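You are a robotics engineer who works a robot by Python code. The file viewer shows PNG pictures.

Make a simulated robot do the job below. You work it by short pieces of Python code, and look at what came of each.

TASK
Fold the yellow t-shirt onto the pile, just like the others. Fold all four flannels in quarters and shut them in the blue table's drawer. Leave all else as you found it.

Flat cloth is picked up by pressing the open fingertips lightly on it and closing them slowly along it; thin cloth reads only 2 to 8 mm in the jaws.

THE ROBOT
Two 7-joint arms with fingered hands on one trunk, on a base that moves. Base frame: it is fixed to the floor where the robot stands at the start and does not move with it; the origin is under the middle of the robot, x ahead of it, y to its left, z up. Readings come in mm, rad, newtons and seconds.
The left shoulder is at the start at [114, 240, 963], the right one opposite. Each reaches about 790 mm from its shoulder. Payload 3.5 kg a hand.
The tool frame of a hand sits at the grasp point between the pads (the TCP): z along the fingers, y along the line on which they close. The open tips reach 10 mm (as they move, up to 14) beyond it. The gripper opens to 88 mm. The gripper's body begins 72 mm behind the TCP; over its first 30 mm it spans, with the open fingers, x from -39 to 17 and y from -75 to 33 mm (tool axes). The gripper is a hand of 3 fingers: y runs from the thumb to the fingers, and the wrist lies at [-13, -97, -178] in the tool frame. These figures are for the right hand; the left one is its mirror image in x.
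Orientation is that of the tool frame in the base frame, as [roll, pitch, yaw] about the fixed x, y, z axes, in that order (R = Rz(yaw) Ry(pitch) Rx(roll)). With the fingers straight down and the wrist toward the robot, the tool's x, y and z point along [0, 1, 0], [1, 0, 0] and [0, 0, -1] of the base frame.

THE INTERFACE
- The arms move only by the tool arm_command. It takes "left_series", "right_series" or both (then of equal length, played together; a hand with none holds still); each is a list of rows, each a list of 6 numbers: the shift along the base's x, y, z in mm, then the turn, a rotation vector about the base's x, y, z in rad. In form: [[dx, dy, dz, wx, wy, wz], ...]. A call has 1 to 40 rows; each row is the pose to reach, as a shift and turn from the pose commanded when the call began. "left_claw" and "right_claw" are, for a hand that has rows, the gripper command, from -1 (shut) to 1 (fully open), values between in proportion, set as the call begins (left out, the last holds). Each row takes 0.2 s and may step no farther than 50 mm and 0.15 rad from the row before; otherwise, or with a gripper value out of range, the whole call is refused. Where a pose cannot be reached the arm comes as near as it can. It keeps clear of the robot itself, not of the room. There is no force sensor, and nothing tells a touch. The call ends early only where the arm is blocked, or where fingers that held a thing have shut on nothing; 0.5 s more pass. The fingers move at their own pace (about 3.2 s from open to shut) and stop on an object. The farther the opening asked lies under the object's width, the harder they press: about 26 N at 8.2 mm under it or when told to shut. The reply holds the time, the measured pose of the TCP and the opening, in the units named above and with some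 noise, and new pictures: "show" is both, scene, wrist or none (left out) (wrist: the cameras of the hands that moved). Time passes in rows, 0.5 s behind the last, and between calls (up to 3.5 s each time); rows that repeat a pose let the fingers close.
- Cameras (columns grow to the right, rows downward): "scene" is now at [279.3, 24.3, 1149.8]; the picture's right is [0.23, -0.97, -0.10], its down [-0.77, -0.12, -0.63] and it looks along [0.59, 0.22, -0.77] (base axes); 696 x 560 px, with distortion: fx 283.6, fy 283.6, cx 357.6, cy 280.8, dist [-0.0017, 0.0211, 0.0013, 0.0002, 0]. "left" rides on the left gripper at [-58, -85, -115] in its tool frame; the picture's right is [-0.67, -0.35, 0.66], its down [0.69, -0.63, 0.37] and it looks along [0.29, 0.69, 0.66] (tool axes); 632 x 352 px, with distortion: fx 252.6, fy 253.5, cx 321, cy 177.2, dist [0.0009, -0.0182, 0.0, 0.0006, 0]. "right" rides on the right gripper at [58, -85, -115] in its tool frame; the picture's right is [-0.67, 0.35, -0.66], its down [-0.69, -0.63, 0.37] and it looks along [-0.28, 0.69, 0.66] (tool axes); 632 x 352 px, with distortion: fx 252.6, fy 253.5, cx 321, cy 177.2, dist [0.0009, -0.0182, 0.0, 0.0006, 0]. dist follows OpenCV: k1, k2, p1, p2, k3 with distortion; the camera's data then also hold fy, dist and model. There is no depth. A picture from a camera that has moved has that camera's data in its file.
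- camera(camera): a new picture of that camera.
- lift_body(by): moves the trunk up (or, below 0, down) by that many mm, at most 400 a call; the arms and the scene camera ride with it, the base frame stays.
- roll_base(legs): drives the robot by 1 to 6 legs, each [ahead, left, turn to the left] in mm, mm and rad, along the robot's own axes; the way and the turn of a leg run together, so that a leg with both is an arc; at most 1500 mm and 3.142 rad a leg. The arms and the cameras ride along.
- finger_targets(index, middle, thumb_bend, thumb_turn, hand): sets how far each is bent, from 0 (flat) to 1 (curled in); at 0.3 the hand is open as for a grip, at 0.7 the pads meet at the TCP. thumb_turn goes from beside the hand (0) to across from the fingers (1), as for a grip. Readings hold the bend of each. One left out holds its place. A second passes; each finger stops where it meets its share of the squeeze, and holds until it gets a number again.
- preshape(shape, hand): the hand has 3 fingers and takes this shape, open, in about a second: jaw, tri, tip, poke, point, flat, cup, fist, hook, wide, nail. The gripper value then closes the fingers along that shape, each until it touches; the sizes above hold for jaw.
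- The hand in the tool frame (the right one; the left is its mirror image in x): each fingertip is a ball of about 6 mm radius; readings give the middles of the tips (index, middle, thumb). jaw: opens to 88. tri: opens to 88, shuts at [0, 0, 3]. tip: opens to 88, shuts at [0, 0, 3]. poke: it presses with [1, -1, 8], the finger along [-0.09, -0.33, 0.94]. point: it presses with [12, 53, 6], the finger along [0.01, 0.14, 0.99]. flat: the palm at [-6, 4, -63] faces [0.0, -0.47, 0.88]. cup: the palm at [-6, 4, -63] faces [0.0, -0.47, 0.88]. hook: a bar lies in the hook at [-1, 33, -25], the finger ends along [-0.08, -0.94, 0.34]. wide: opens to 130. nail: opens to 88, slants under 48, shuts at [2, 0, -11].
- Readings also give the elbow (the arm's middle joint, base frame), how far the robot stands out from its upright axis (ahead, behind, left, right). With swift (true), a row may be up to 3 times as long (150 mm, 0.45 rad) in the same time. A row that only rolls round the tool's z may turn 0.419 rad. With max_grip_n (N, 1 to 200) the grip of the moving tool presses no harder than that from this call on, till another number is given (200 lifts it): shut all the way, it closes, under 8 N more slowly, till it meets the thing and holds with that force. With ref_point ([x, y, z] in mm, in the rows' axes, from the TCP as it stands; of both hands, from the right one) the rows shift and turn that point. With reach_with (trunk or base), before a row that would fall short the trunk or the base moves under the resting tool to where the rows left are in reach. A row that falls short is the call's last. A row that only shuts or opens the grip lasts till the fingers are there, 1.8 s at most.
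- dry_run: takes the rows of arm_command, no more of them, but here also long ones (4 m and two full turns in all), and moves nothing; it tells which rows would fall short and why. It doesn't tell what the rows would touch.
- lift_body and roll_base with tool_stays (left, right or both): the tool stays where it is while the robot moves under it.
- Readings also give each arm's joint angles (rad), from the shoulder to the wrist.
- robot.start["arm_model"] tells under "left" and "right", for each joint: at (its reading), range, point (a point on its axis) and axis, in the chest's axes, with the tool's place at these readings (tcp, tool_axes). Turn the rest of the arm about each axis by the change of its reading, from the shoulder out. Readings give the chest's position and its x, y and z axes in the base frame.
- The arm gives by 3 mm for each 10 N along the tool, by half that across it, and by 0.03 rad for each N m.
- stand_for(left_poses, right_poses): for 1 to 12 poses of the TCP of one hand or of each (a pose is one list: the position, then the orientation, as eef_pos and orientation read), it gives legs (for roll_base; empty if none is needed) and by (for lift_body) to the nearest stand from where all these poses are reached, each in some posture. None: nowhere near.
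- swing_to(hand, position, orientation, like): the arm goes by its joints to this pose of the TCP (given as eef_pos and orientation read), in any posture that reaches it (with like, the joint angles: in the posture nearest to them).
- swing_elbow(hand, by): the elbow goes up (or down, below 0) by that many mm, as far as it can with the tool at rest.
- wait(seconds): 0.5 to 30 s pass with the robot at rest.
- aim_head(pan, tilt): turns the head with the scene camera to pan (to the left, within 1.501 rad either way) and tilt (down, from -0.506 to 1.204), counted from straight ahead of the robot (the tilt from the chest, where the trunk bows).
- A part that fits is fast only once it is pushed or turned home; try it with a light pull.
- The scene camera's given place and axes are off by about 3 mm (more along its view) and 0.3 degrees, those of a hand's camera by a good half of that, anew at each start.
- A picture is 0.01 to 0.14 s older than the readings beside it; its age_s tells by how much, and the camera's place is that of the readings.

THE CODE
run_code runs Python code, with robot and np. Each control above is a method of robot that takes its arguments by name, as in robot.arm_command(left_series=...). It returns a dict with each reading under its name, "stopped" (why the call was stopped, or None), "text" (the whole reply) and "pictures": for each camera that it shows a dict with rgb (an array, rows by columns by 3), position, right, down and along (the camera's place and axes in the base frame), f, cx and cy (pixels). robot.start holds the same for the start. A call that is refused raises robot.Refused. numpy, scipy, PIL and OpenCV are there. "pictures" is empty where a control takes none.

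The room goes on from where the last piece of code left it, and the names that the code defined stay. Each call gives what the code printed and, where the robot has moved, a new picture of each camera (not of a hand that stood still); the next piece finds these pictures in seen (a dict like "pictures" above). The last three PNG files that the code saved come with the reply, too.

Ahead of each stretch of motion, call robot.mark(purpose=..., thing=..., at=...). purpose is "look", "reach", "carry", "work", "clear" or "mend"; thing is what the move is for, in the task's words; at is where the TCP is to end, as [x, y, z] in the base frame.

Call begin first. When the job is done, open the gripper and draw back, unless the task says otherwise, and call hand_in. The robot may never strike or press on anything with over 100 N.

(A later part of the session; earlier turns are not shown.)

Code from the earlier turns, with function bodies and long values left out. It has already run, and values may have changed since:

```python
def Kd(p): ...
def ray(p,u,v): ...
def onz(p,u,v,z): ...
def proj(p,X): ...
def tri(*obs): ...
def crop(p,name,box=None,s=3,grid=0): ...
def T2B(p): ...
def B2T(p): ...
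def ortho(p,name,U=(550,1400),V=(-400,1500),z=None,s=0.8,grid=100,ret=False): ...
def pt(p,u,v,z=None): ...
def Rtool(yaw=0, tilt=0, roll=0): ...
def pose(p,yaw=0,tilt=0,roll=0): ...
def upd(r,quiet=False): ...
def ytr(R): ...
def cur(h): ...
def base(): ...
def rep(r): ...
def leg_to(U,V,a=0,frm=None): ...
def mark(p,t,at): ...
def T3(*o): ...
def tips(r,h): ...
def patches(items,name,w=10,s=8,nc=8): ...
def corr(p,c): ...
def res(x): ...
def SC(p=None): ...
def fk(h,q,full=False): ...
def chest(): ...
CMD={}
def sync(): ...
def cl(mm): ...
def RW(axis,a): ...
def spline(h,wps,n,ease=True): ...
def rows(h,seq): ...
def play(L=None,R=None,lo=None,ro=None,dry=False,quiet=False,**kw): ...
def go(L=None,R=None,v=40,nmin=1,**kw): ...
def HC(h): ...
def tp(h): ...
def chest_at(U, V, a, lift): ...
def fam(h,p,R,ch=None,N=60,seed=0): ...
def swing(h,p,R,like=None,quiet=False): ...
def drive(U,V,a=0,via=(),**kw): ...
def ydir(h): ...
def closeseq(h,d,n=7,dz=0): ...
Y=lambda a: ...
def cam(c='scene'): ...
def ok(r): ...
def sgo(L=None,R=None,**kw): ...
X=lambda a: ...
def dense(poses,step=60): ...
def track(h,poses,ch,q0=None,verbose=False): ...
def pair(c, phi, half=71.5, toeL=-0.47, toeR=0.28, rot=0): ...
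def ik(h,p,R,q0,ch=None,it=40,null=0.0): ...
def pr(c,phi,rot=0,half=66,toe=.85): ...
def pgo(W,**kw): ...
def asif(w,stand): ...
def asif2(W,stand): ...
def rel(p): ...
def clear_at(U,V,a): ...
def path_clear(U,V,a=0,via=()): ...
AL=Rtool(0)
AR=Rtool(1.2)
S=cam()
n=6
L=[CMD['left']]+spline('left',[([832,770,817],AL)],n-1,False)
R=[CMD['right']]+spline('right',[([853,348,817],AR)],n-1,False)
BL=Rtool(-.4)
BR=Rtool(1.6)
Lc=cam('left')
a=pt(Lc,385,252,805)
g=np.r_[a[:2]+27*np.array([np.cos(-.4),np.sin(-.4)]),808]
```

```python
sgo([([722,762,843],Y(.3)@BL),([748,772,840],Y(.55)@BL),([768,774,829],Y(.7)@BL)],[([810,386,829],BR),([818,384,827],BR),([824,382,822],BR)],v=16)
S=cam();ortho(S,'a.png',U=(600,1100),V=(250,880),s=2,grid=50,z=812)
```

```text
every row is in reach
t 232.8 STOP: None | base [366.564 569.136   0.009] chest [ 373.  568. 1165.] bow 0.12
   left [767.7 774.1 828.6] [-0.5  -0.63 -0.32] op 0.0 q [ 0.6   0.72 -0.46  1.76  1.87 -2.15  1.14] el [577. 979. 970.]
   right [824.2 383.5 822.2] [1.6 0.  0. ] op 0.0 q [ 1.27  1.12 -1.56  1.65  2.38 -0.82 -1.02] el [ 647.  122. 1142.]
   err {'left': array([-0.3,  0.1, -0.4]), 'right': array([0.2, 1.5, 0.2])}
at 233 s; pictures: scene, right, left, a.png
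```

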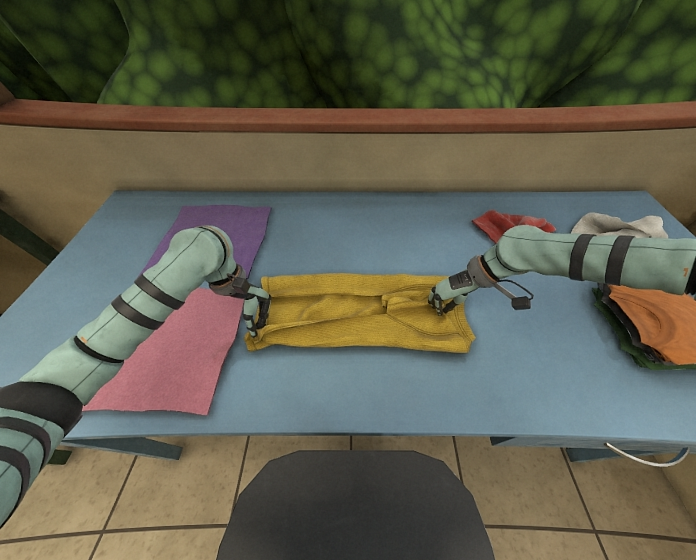

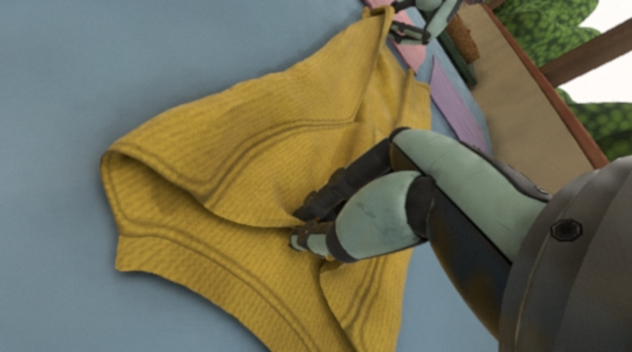

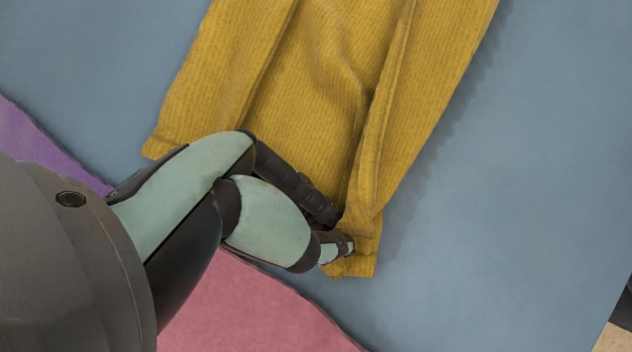

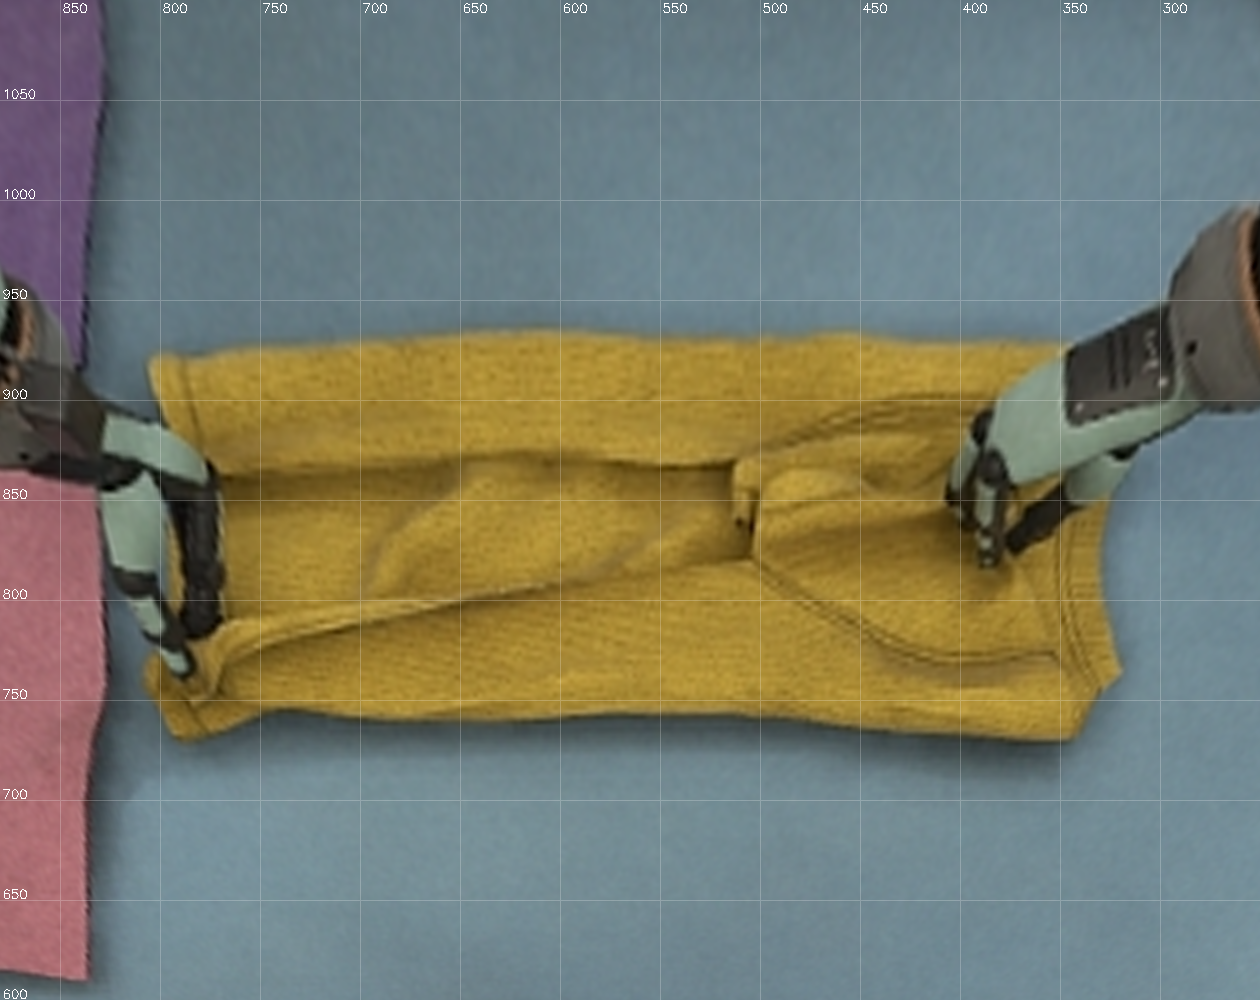

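```python
mark('clear','yellow t-shirt',[822,780,880])
n=7
L=[CMD['left']]+spline('left',[([826,780,820],Y(.45)@BL)],n-1,False);R=[CMD['right']]+spline('right',[([828,352,818],BR)],n-1,False)
L+=[(np.array([832,782,840.]),Y(.32)@BL),(np.array([828,786,865.]),Y(.18)@BL),(np.array([815,790,885.]),Y(.04)@BL)]
R+=[(np.array([832,345,840.]),BR),(np.array([855,330,865.]),Rtool(1.55)),(np.array([890,320,875.]),Rtool(1.5))]
if ok(play(L,R,dry=True)): play(L,R,lo=30,ro=30)
S=cam();ortho(S,'a.png',U=(600,1100),V=(250,880),s=2,grid=50,z=812)
```

```text
every row is in reach
t 236.1 STOP: None | base [366.564 569.136   0.008] chest [ 374.  568. 1164.] bow 0.13
   left [815.5 790.5 884. ] [-0.4  -0.04 -0.01] op 29.5 q [ 0.39  0.65 -0.18  2.14  1.28 -1.85  0.82] el [522. 979. 934.]
   right [890.4 320.4 874.6] [1.5  0.01 0.01] op 28.1 q [ 1.31  1.16 -1.46  1.38  2.61 -1.1  -1.04] el [ 646.  119. 1156.]
   err {'left': array([ 0.5,  0.5, -1. ]), 'right': array([ 0.4,  0.4, -0.4])}
at 236 s; pictures: scene, right, left, a.png
```

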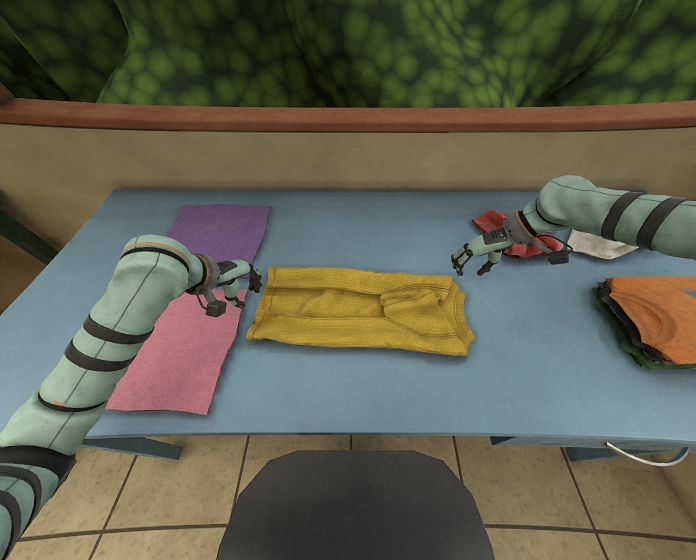

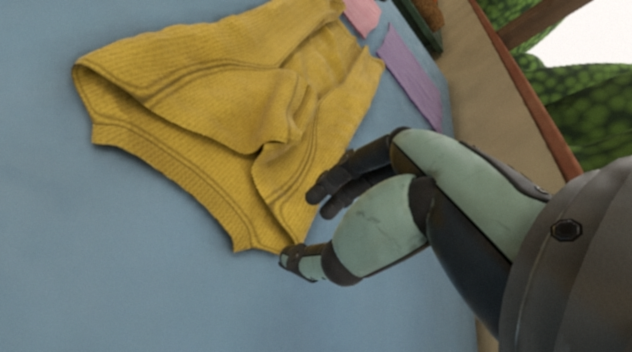

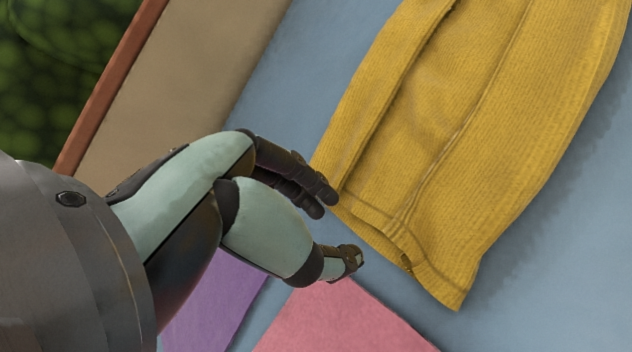

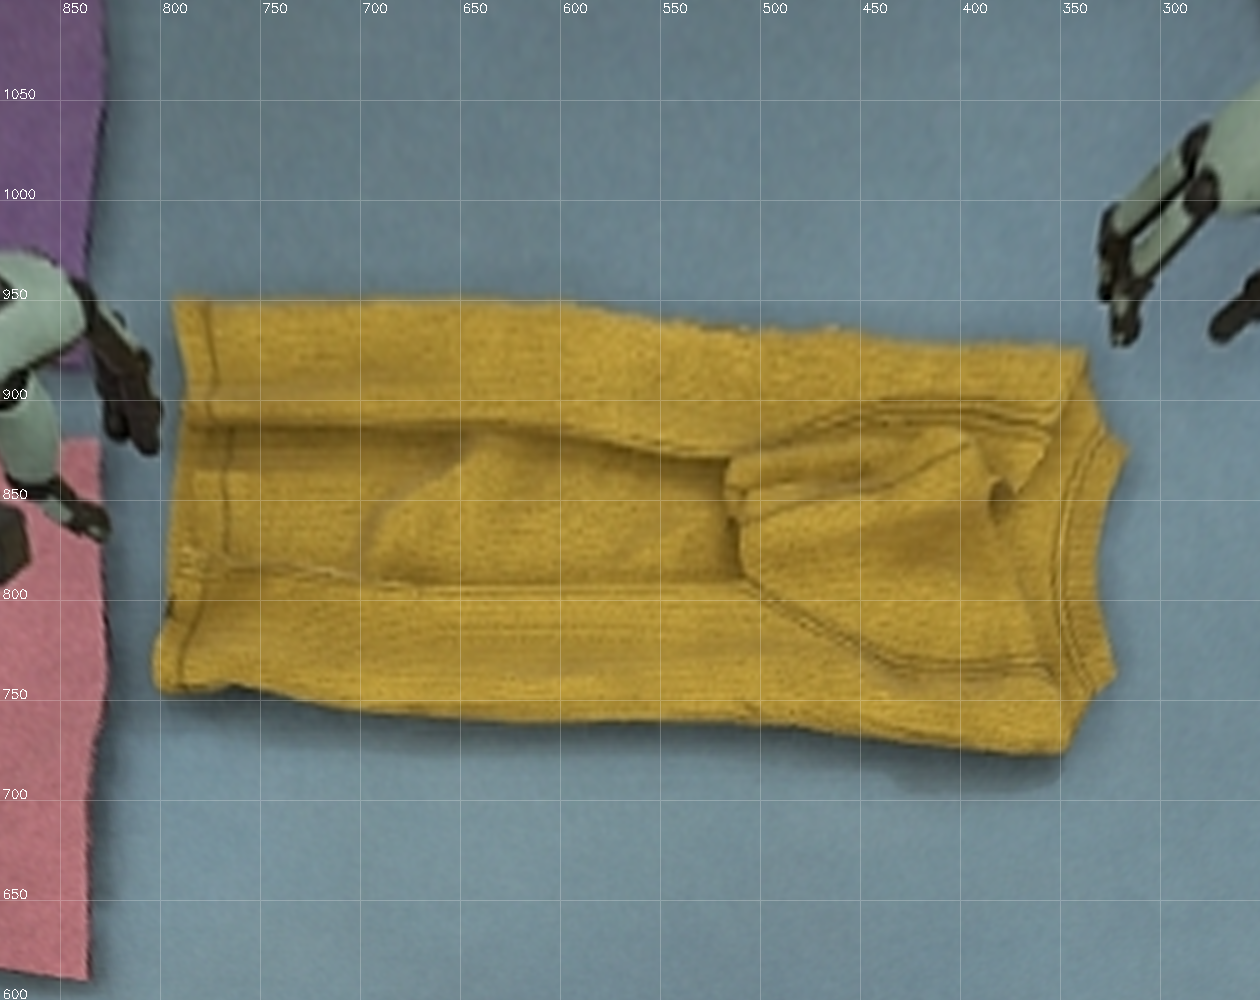

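```python
HL=Rtool(-1.55);HR=Rtool(1.45)
B=(387,650,0)
Lw=[([760,560,880],Rtool(-1.1)),([747,375,865],HL),([746,366,840],HL)];Rw=[([905,360,840],HR)]
Lf=[([746,366,809],HL),([760,570,975],X(-.35)@HL),([773,755,835],X(-.65)@HL),([773,810,832],X(-.5)@HL)]
Rf=[([905,360,809],HR),([918,565,975],X(-.2)@HR),([931,748,835],X(-.25)@HR),([931,803,832],X(0)@HR)]
r=go([asif(w,B) for w in Lw+Lf],[asif(w,B) for w in Rw+Rf],dry=True); print(path_clear(*B).min())
if ok(r):
    mark('reach','yellow t-shirt',[746,366,811]); drive(*B); sgo(Lw,Rw)
```

```text
every row is in reach
13.999999939448799
t 237.7 STOP: None | base [382.607 651.94   -0.007] chest [ 394.  650. 1164.] bow 0.13
   left [836.9 869.  883.9] [-0.41 -0.04 -0.02] op 29.5 q [ 0.39  0.66 -0.18  2.14  1.28 -1.85  0.82] el [ 545. 1059.  934.]
   right [908.5 398.6 875.2] [1.49 0.   0.  ] op 28.1 q [ 1.31  1.16 -1.46  1.39  2.6  -1.09 -1.04] el [ 662.  198. 1156.]
every row is in reach
t 241.9 STOP: None | base [382.514 651.655  -0.009] chest [ 394.  647. 1163.] bow 0.13
   left [746.  365.8 841.1] [-1.55 -0.   -0.  ] op 29.5 q [ 1.35 -0.18 -1.23  1.03  1.45 -1.03  0.13] el [ 689.  743. 1049.]
   right [904.9 358.7 839.4] [1.45 0.   0.  ] op 28.1 q [ 1.18  1.16 -1.38  1.32  2.58 -1.11 -1.12] el [ 649.  188. 1132.]
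   err {'left': array([ 0. , -0.2,  1.1]), 'right': array([-0.1, -1.3, -0.6])}
at 242 s; pictures: scene, right, left
```

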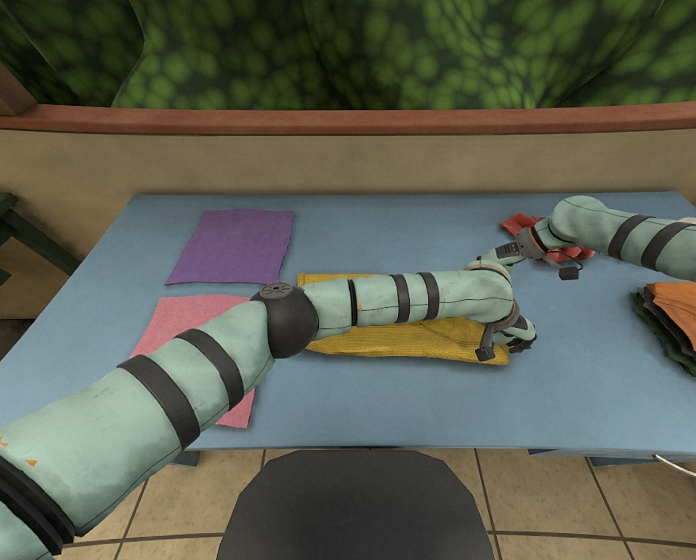

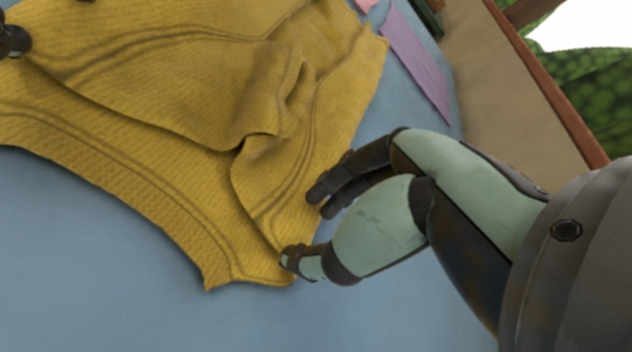

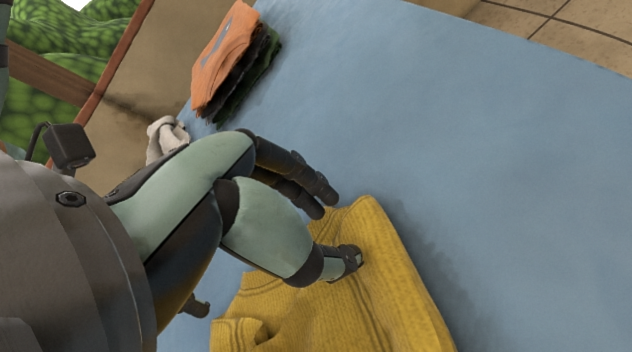

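```python
print(pt(HC('left'),369,196,812),pt(HC('left'),345,208,805),pt(HC('right'),292,284,810),pt(HC('right'),262,284,805),pt(HC('right'),270,243,815))
sgo([([746,366,809],HL)],[([904,360,809],HR)],v=11,quiet=True)
mark('work','yellow t-shirt',[773,752,835])
play(closeseq('left',-10,7),closeseq('right',10,7),lo=0,ro=0,max_grip_n=8)
sgo([([748,402,878],X(-.08)@HL),([753,465,948],X(-.2)@HL)],[([907,396,878],X(-.05)@HR),([912,459,948],X(-.12)@HR)],v=24)
```

```text
[724.855 346.152 812.   ] [748.101 334.807 805.   ] [925.512 335.813 810.   ] [908.438 328.291 805.   ] [897.741 348.202 815.   ]
every row is in reach
t 244.9 STOP: None | base [382.514 651.655  -0.007] chest [ 392.  648. 1164.] bow 0.12
   left [745.4 375.7 813.1] [-1.55 -0.   -0.  ] op 0.0 q [ 1.46 -0.14 -1.49  1.01  1.61 -0.78  0.09] el [ 700.  744. 1073.]
   right [906.  370.1 813.5] [ 1.45  0.   -0.01] op 0.0 q [ 1.1   1.09 -1.3   1.26  2.51 -1.1  -1.12] el [ 652.  197. 1107.]
   err {'left': array([-0.4, -0.3,  4.1]), 'right': array([0.8, 0.2, 4.5])}
every row is in reach
t 247.3 STOP: None | base [382.514 651.655  -0.007] chest [ 394.  647. 1164.] bow 0.13
   left [753.1 464.3 949. ] [-1.55  0.2  -0.  ] op 0.0 q [ 1.58  0.39 -1.4   1.72  1.5  -0.71  0.37] el [ 754.  881. 1146.]
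   right [912.  457.7 948. ] [ 1.45 -0.12 -0.01] op 0.0 q [ 1.49  1.12 -1.42  1.55  2.37 -1.16 -0.56] el [ 681.  218. 1193.]
   err {'left': array([ 0.1, -0.7,  1. ]), 'right': array([-0. , -1.3, -0. ])}
at 247 s; pictures: scene, right, left
```

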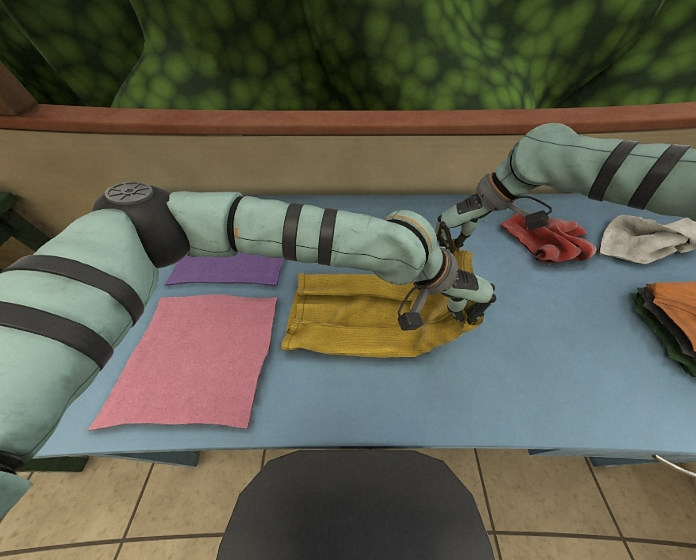

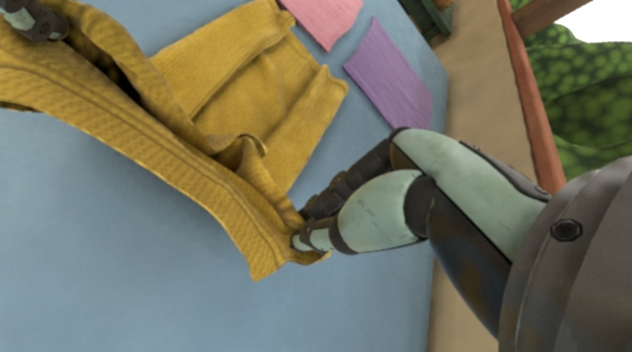

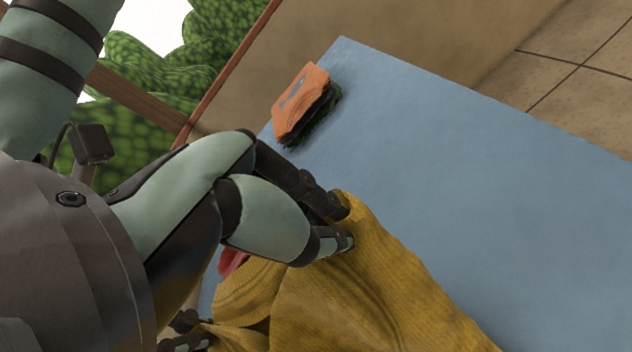

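```python
Lw=[([760,570,985],X(-.35)@HL),([766,670,952],X(-.5)@HL),([770,728,892],X(-.6)@HL),([772,748,850],X(-.65)@HL)]
Rw=[([920,563,985],X(-.2)@HR),([926,662,952],X(-.25)@HR),([930,720,892],X(-.27)@HR),([932,740,850],X(-.27)@HR)]
sgo(Lw,Rw,v=34)
S=cam();ortho(S,'a.png',U=(650,1050),V=(480,880),s=2.4,grid=50,z=820)
```

```text
every row is in reach
t 251.3 STOP: None | base [382.545 651.75   -0.009] chest [ 394.  651. 1164.] bow 0.13
   left [772.7 747.5 851.1] [-1.54  0.65 -0.02] op 0.0 q [ 0.54  0.97 -0.8   1.8   2.54 -0.88 -1.28] el [ 566. 1112. 1001.]
   right [932.1 739.4 850.4] [ 1.45 -0.27 -0.04] op 0.0 q [ 1.6   0.14 -1.54  0.76  2.15 -1.12 -0.32] el [ 741.  489. 1127.]
   err {'left': array([ 0.7, -0.5,  1.1]), 'right': array([ 0.1, -0.6,  0.4])}
at 251 s; pictures: scene, right, left, a.png
```

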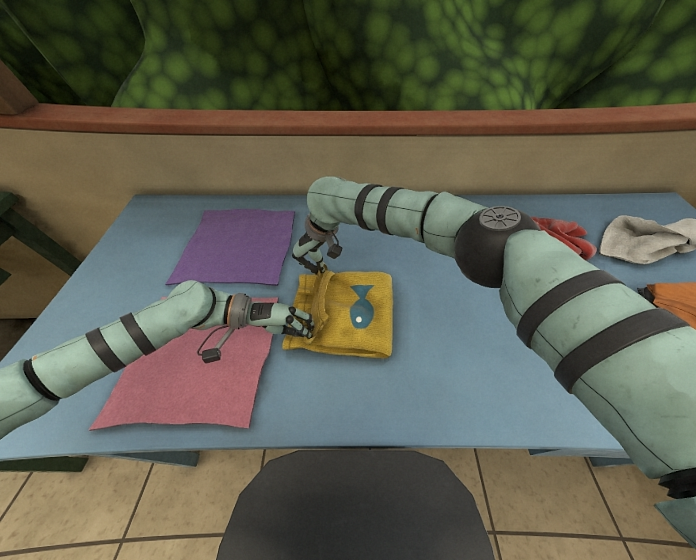

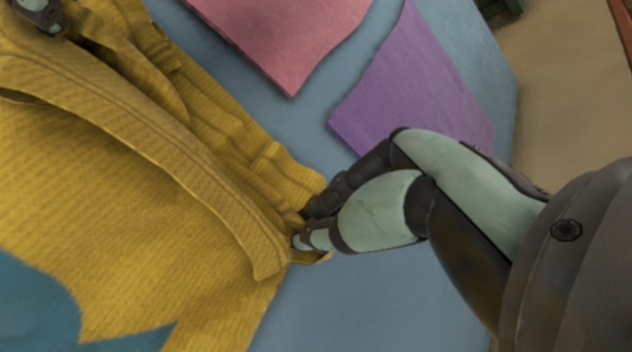

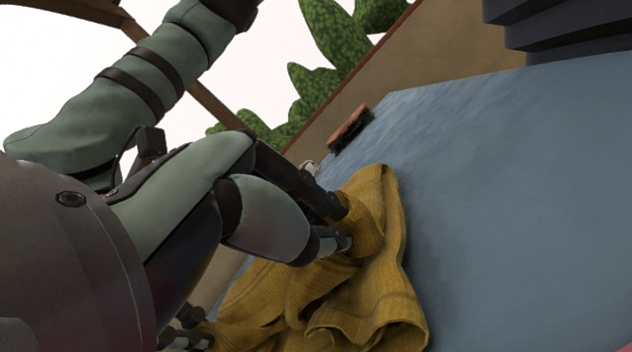

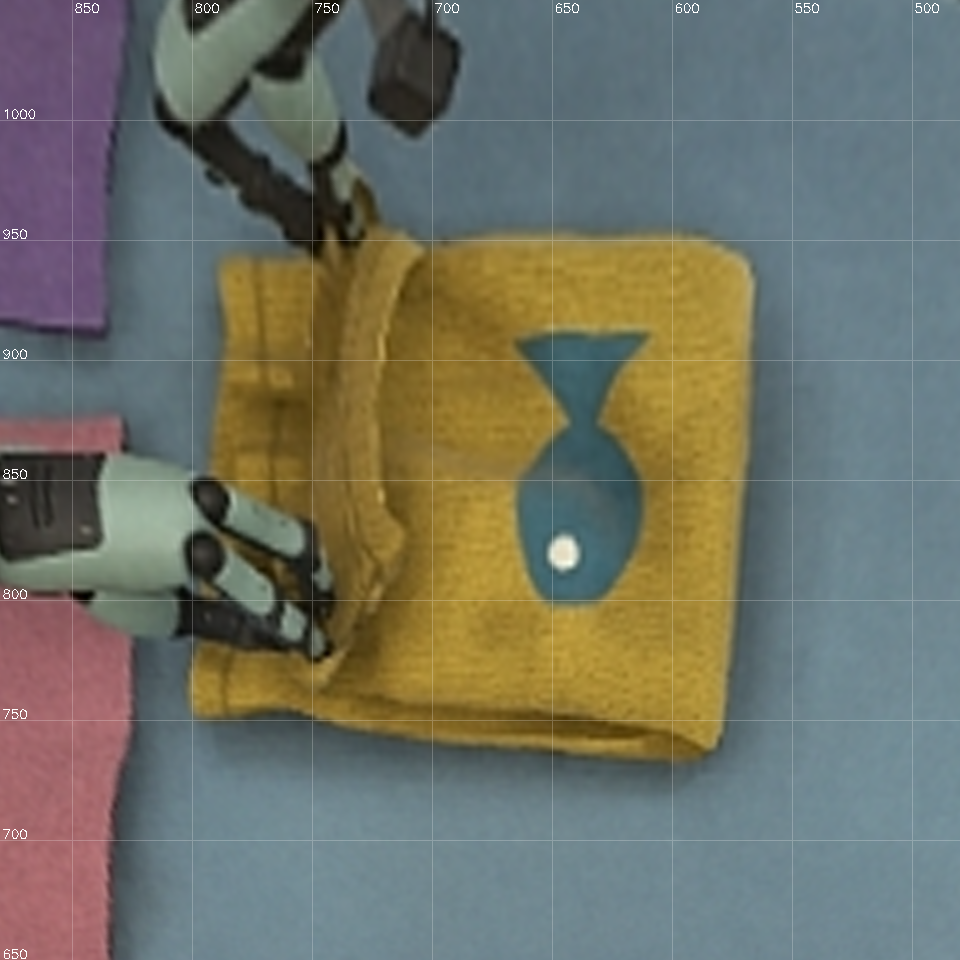

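```python
sgo([([772,751,834],X(-.65)@HL)],[([931,743,834],X(-.25)@HR)],v=10,quiet=True)
mark('clear','yellow t-shirt',[780,825,870])
n=9
L=[CMD['left']]+spline('left',[([780,815,827],X(-.45)@HL)],n-1,False);R=[CMD['right']]+spline('right',[([922,810,827],X(.05)@HR)],n-1,False)
L+=[(np.array([780,826,842.]),X(-.32)@HL),(np.array([778,822,862.]),X(-.18)@HL),(np.array([776,810,872.]),X(-.05)@HL)]
R+=[(np.array([922,820,842.]),X(.1)@HR),(np.array([922,815,862.]),X(.05)@HR),(np.array([922,800,872.]),HR)]
if ok(play(L,R,dry=True)): play(L,R,lo=38,ro=38)
S=cam();ortho(S,'a.png',U=(650,1050),V=(480,880),s=2.4,grid=50,z=820)
```

```text
every row is in reach
every row is in reach
t 259.4 STOP: None | base [382.514 651.655  -0.007] chest [ 394.  650. 1164.] bow 0.13
   left [776.7 809.8 872.4] [-1.55  0.05  0.  ] op 36.4 q [ 0.96  1.24 -1.1   2.04  2.01 -0.93 -0.52] el [ 611. 1136. 1115.]
   right [922.3 798.4 871.4] [1.45 0.   0.  ] op 38.2 q [ 1.56  0.14 -1.44  0.81  2.18 -0.92 -0.44] el [ 740.  486. 1118.]
   err {'left': array([ 0.7, -0.2,  0.4]), 'right': array([ 0.3, -1.6, -0.6])}
at 259 s; pictures: scene, right, left, a.png
```

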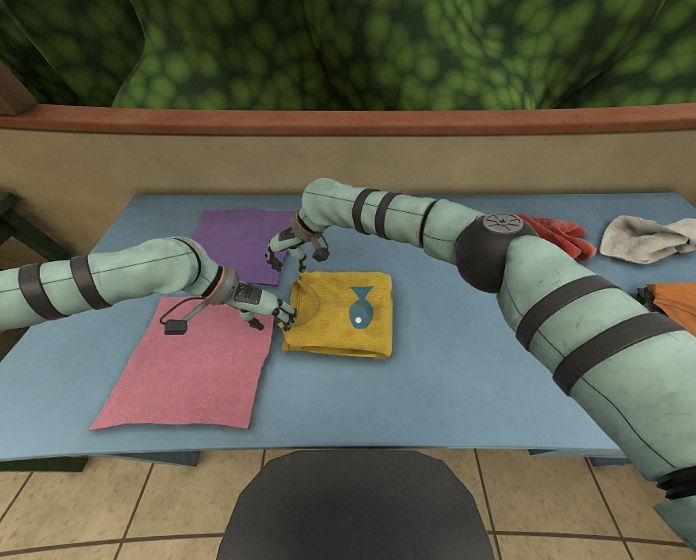

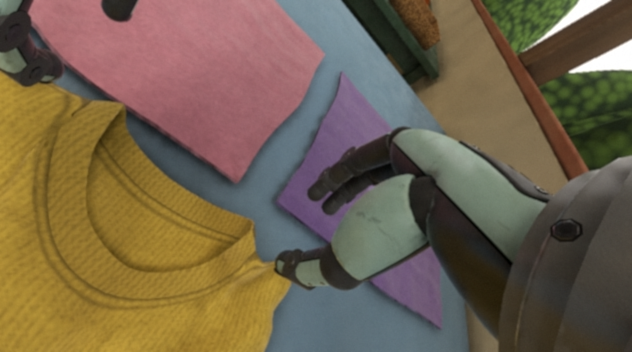

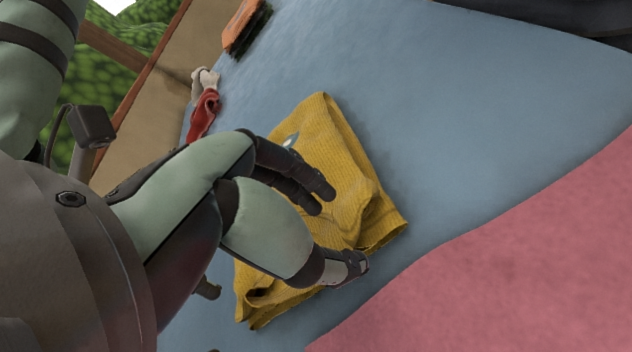

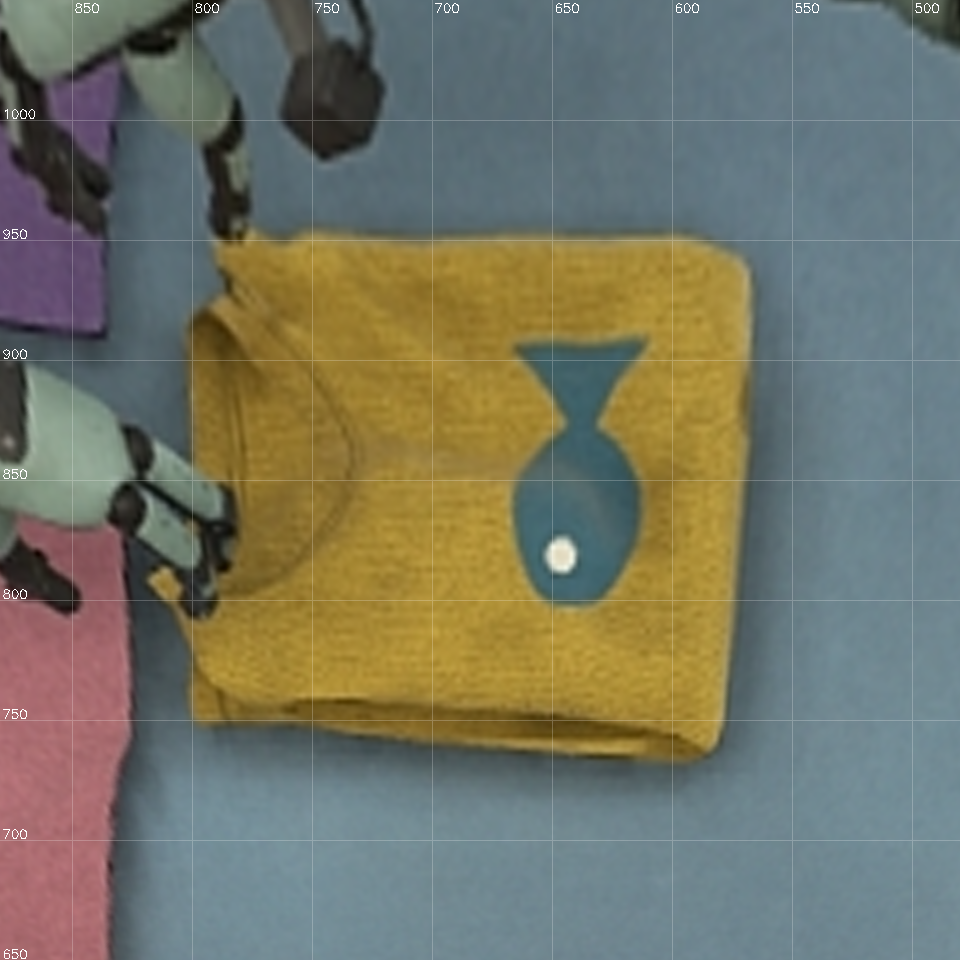

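```python
mark('reach','yellow t-shirt',[781,766,813])
HL=Rtool(-1.6);HR=Rtool(1.48)
sgo([([781,770,855],HL),([781,766,838],HL),([781,766,809],HL)],[([921,759,855],HR),([921,755,838],HR),([921,755,809],HR)],v=14)
mark('carry','yellow t-shirt',[730,-30,880])
play(closeseq('left',13,9),closeseq('right',-13,9),lo=0,ro=0,max_grip_n=12)
sgo([([780,745,870],HL)],[([920,734,870],HR)],v=14)
```

```text
every row is in reach
t 261.5 STOP: None | base [382.545 651.75   -0.009] chest [ 391.  650. 1164.] bow 0.12
   left [781.  764.  816.2] [-1.6   0.01  0.  ] op 37.8 q [ 0.96  1.02 -1.19  1.9   1.84 -0.93 -0.48] el [ 644. 1095. 1069.]
   right [920.3 754.5 815.6] [ 1.48  0.   -0.  ] op 39.2 q [ 1.43  0.21 -1.45  0.84  2.16 -0.87 -0.59] el [ 737.  456. 1084.]
   err {'left': array([ 0. , -2. ,  7.2]), 'right': array([-0.7, -0.5,  6.6])}
t 263.9 STOP: None | base [382.514 651.655  -0.009] chest [ 392.  650. 1163.] bow 0.12
   left [780.9 751.  815.6] [-1.6   0.01  0.  ] op 15.5 q [ 0.98  0.98 -1.21  1.9   1.8  -0.93 -0.42] el [ 652. 1087. 1066.]
   right [919.4 742.  815.4] [ 1.48  0.   -0.  ] op 16.2 q [ 1.42  0.26 -1.45  0.9   2.15 -0.86 -0.58] el [ 739.  441. 1085.]
   err {'left': array([ 0.3, -2. ,  6.6]), 'right': array([-0.4, -0.1,  6.4])}
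every row is in reach
t 265.7 STOP: None | base [382.514 651.655  -0.009] chest [ 395.  650. 1164.] bow 0.13
   left [780.5 744.5 871. ] [-1.6  0.  -0. ] op 5.4 q [ 1.09  1.04 -1.18  2.    1.87 -1.   -0.29] el [ 661. 1091. 1099.]
   right [920.7 732.8 870.7] [ 1.48 -0.    0.  ] op 10.4 q [ 1.52  0.38 -1.47  1.08  2.17 -0.89 -0.45] el [ 750.  415. 1125.]
   err {'left': array([ 0.5, -0.5,  1. ]), 'right': array([ 0.7, -1.2,  0.7])}
at 266 s; pictures: scene, right, left
```

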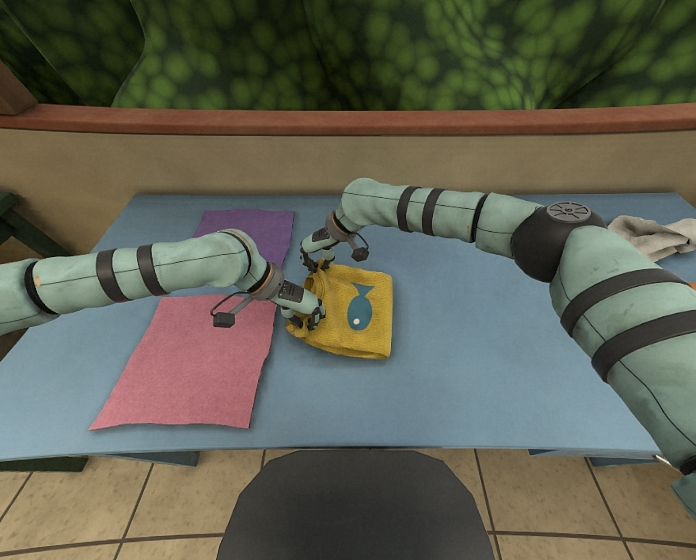

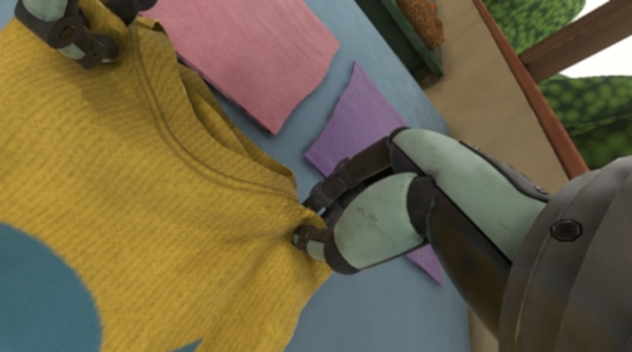

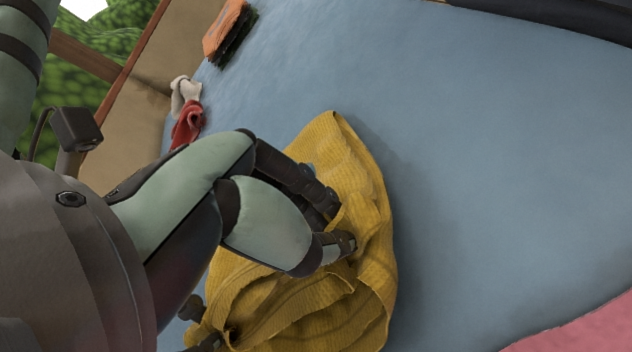

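```python
Lc=cam('left');S=cam();Rc=cam('right')
crop(Lc,'a.png',(160,100,440,352),s=4,grid=20);crop(S,'b.png',(260,230,410,380),s=6,grid=10)
```

```text
at 266 s; pictures: a.png, b.png
```

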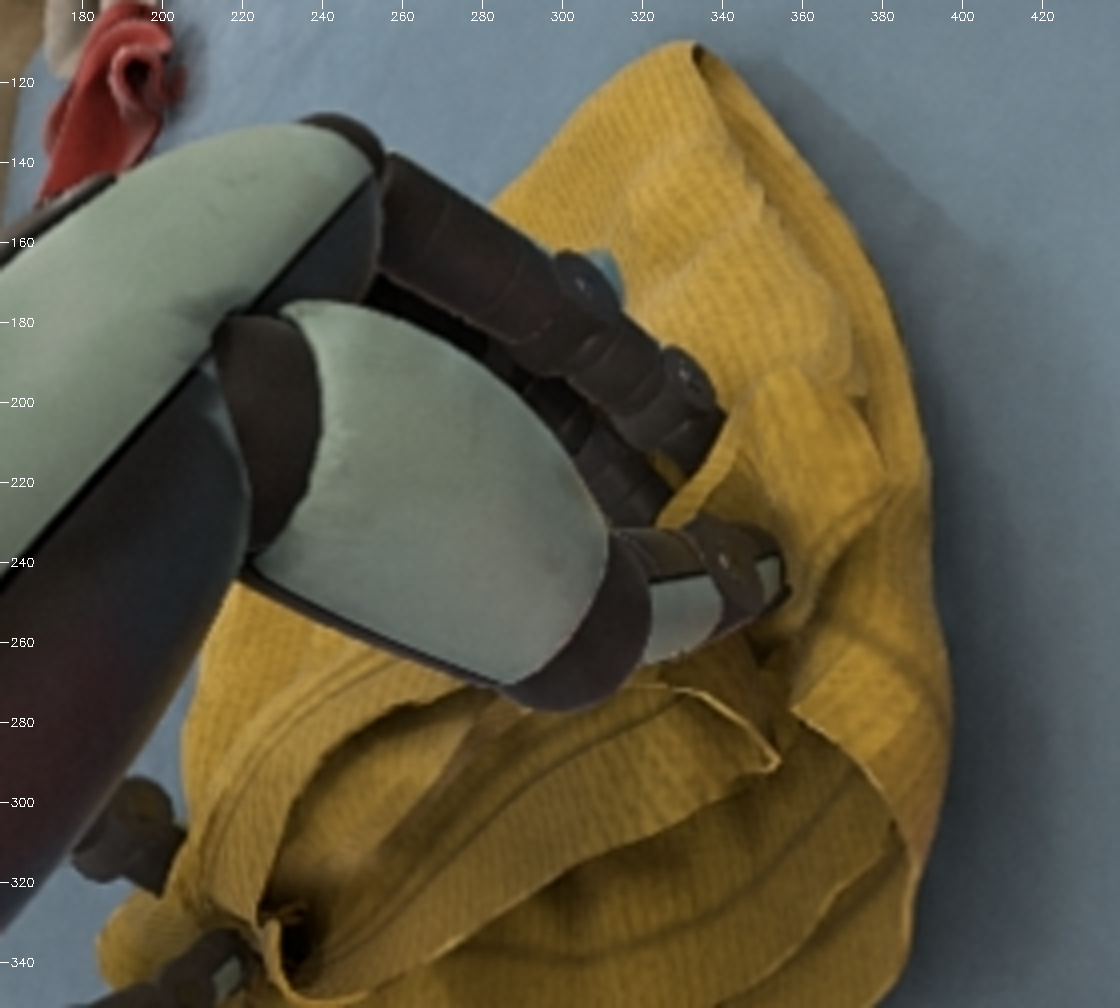

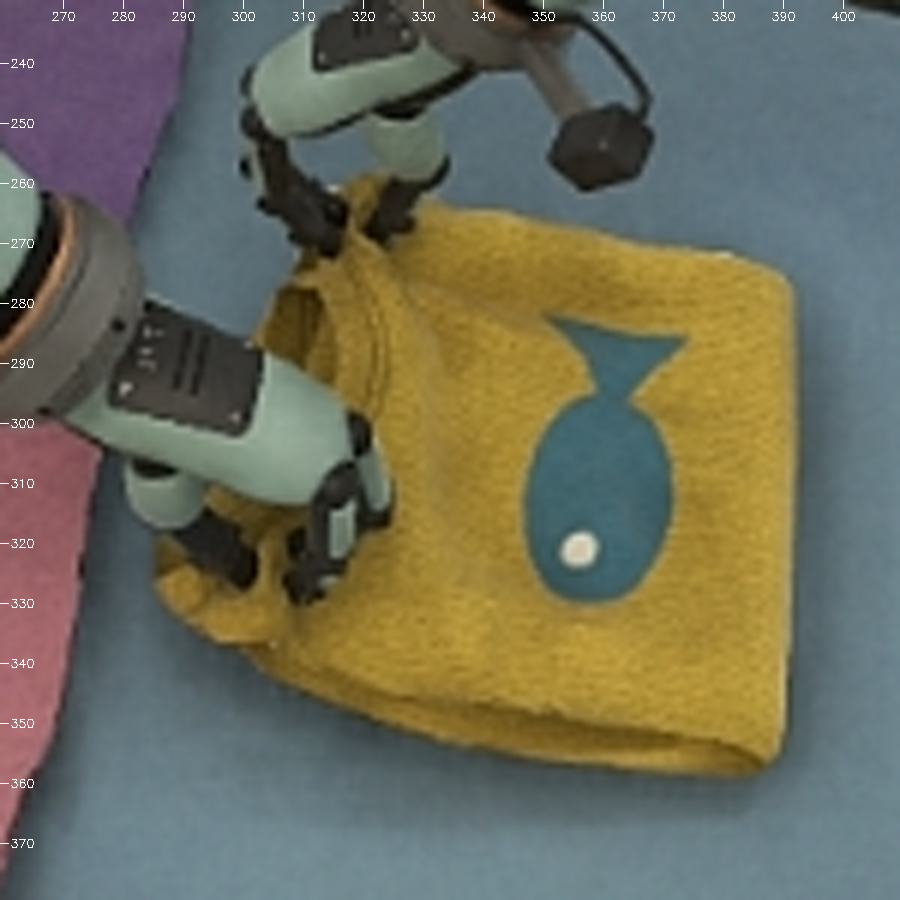

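```python
mark('mend','yellow t-shirt',[781,755,813])
sgo([([781,753,817],HL)],[([920,742,820],HR)],v=14,quiet=True)
play(closeseq('left',-3,11,dz=-1),None,lo=60)
play([(CMD['left'][0]*[1,1,0]+[0,0,811],HL)],None,quiet=True)
crop(cam('left'),'a.png',(160,100,460,352),s=3,grid=20)
```

```text
every row is in reach
t 270.5 STOP: None | base [382.545 651.75   -0.009] chest [ 394.  650. 1164.] bow 0.13
   left [781.  755.2 818.1] [-1.6   0.01 -0.  ] op 60.1 q [ 0.98  1.   -1.2   1.91  1.81 -0.94 -0.43] el [ 649. 1090. 1068.]
   right [919.7 740.8 821. ] [ 1.48 -0.    0.  ] op 6.1 q [ 1.43  0.27 -1.44  0.94  2.13 -0.87 -0.55] el [ 741.  436. 1089.]
   err {'left': array([-0.1, -0.8,  2.1])}
at 271 s; pictures: scene, right, left, a.png
```

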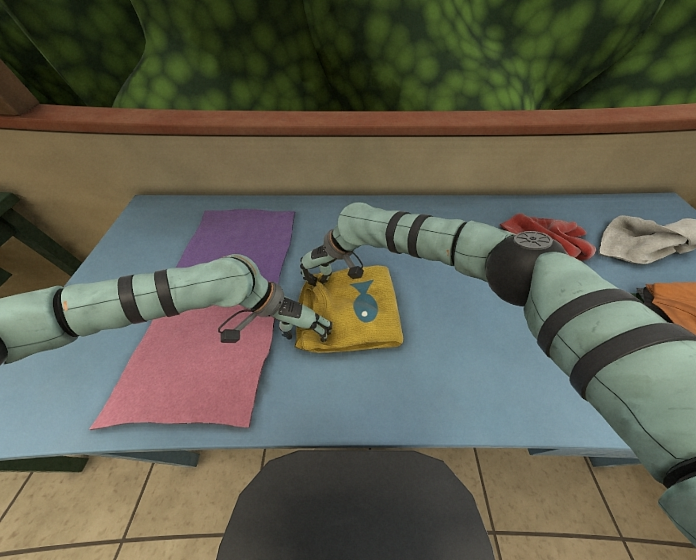

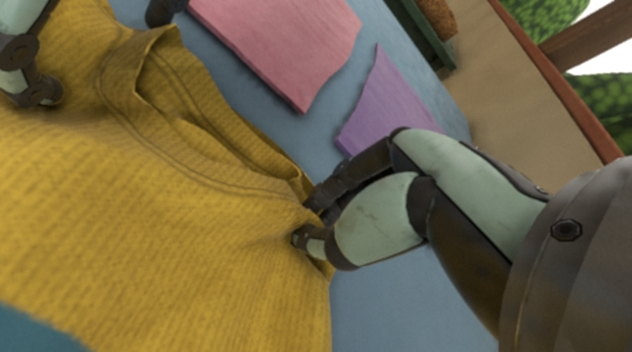

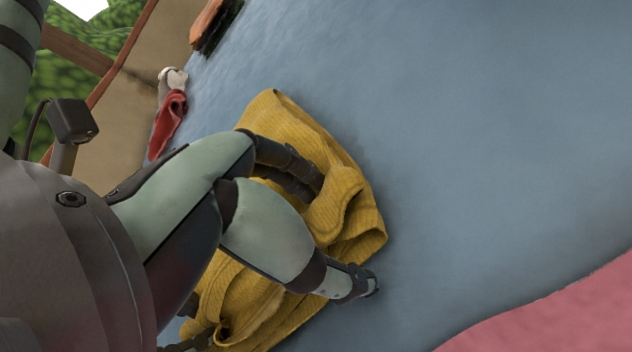

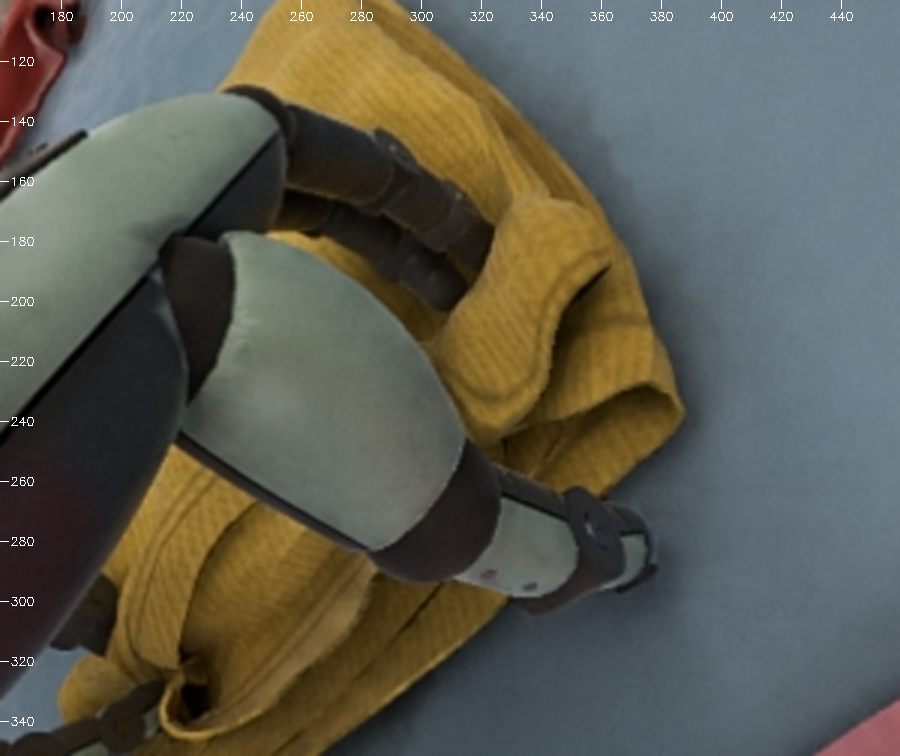

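```python
print(tp('left'),pt(cam('left'),387,236,804))
HL2=X(-.14)@HL
p=CMD['left'][0].copy(); p[2]=809
seq=[(p,X(-.08)@HL),(p,X(-.1)@HL)]
play(seq,None,quiet=True); print(tp('left'))
seq=[(p+np.array([0,-24,1])*min(1,(i+1)/9),X(-.1-.1*min(1,(i+1)/9))@HL) for i in range(12)]
play(seq,None,lo=0,max_grip_n=22); print(tp('left'))
crop(cam('left'),'a.png',(160,100,460,352),s=3,grid=20)
```

```text
[[774.2 720.4 813. ]
 [789.3 718.1 813.6]
 [781.6 791.3 812. ]] [760.352 775.993 804.   ]
[[775.3 719.1 814.2]
 [789.5 718.6 814.5]
 [781.8 791.4 806.3]]
t 274.8 STOP: None | base [382.514 651.655  -0.009] chest [ 393.  650. 1164.] bow 0.13
   left [781.4 730.8 815. ] [-1.6   0.21  0.01] op 12.6 q [ 0.87  0.96 -1.12  1.85  1.94 -0.82 -0.69] el [ 635. 1089. 1042.]
   right [919.5 740.5 821.1] [ 1.48 -0.    0.  ] op 6.1 q [ 1.43  0.27 -1.44  0.94  2.14 -0.87 -0.55] el [ 741.  436. 1089.]
   err {'left': array([ 0.3, -1.2,  5. ])}
[[775.3 721.3 813.1]
 [790.2 719.7 814.6]
 [781.3 750.3 808.2]]
at 275 s; pictures: scene, left, a.png
```

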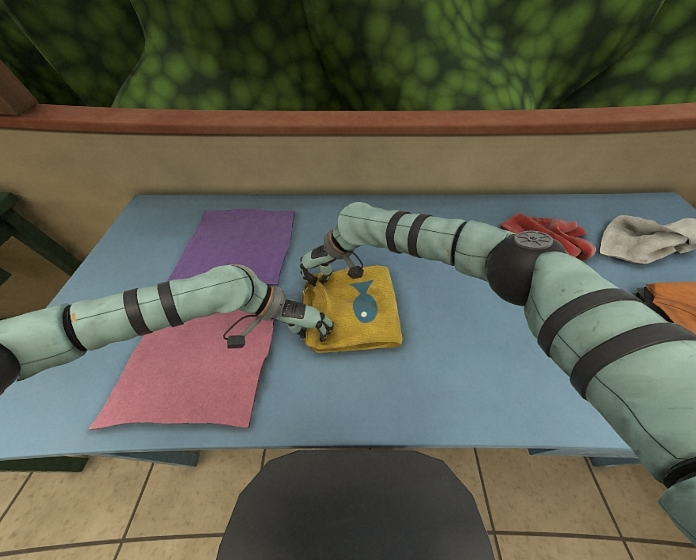

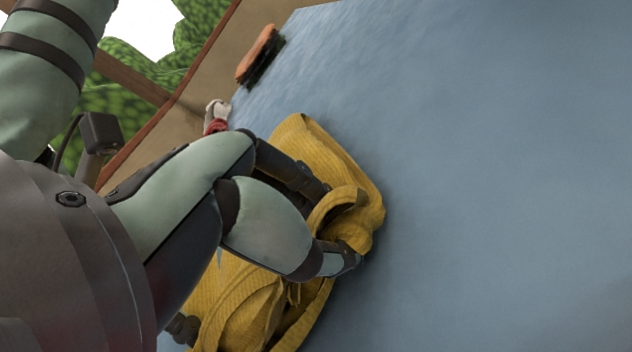

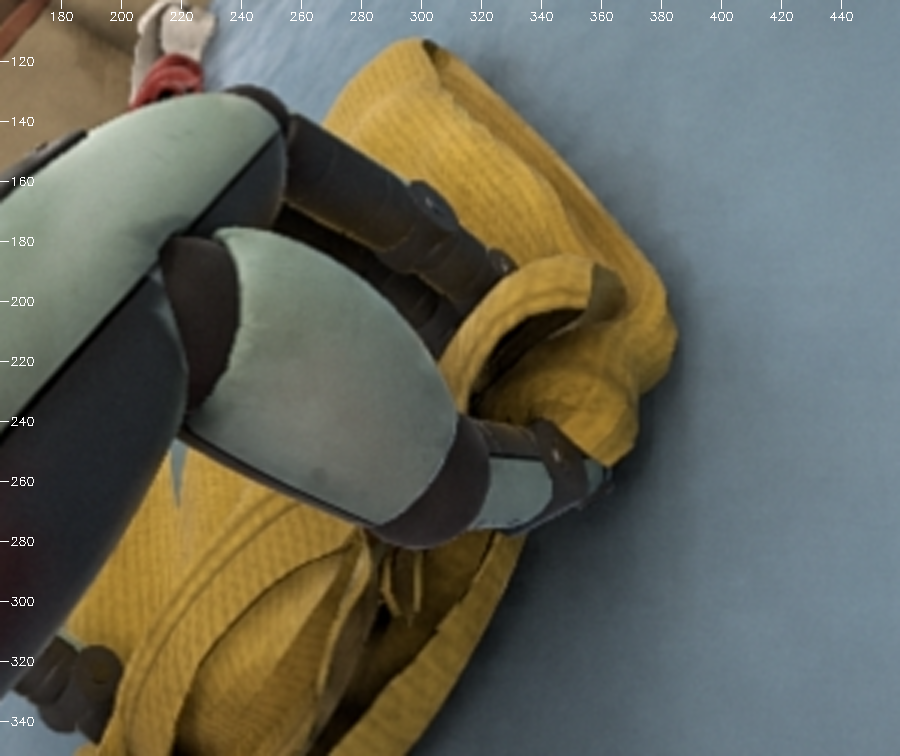

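```python
RLx=CMD['left'][1]
L=[(np.array([781,732,z]),RLx) for z in(814,815,816,818,824,838,856,868)]
R=[(np.array([920,742,z]),HR) for z in(820,820,820,821,825,838,856,868)]
play(L,R,lo=0,ro=0,max_grip_n=22)
crop(cam('left'),'a.png',(160,100,460,352),s=3,grid=20);crop(cam(),'b.png',(270,220,420,370),s=6,grid=10)
```

```text
t 278.7 STOP: None | base [382.545 651.75   -0.009] chest [ 394.  650. 1164.] bow 0.13
   left [781.4 731.7 869.5] [-1.6   0.2   0.01] op 0.0 q [ 0.96  1.04 -1.1   1.97  1.98 -0.86 -0.55] el [ 641. 1100. 1075.]
   right [920.1 740.4 868.6] [ 1.48 -0.    0.  ] op 3.2 q [ 1.52  0.35 -1.47  1.06  2.17 -0.89 -0.45] el [ 749.  423. 1123.]
   err {'left': array([ 0.4, -0.3,  1.5]), 'right': array([ 0.1, -1.6,  0.6])}
at 279 s; pictures: scene, right, left, a.png, b.png
```

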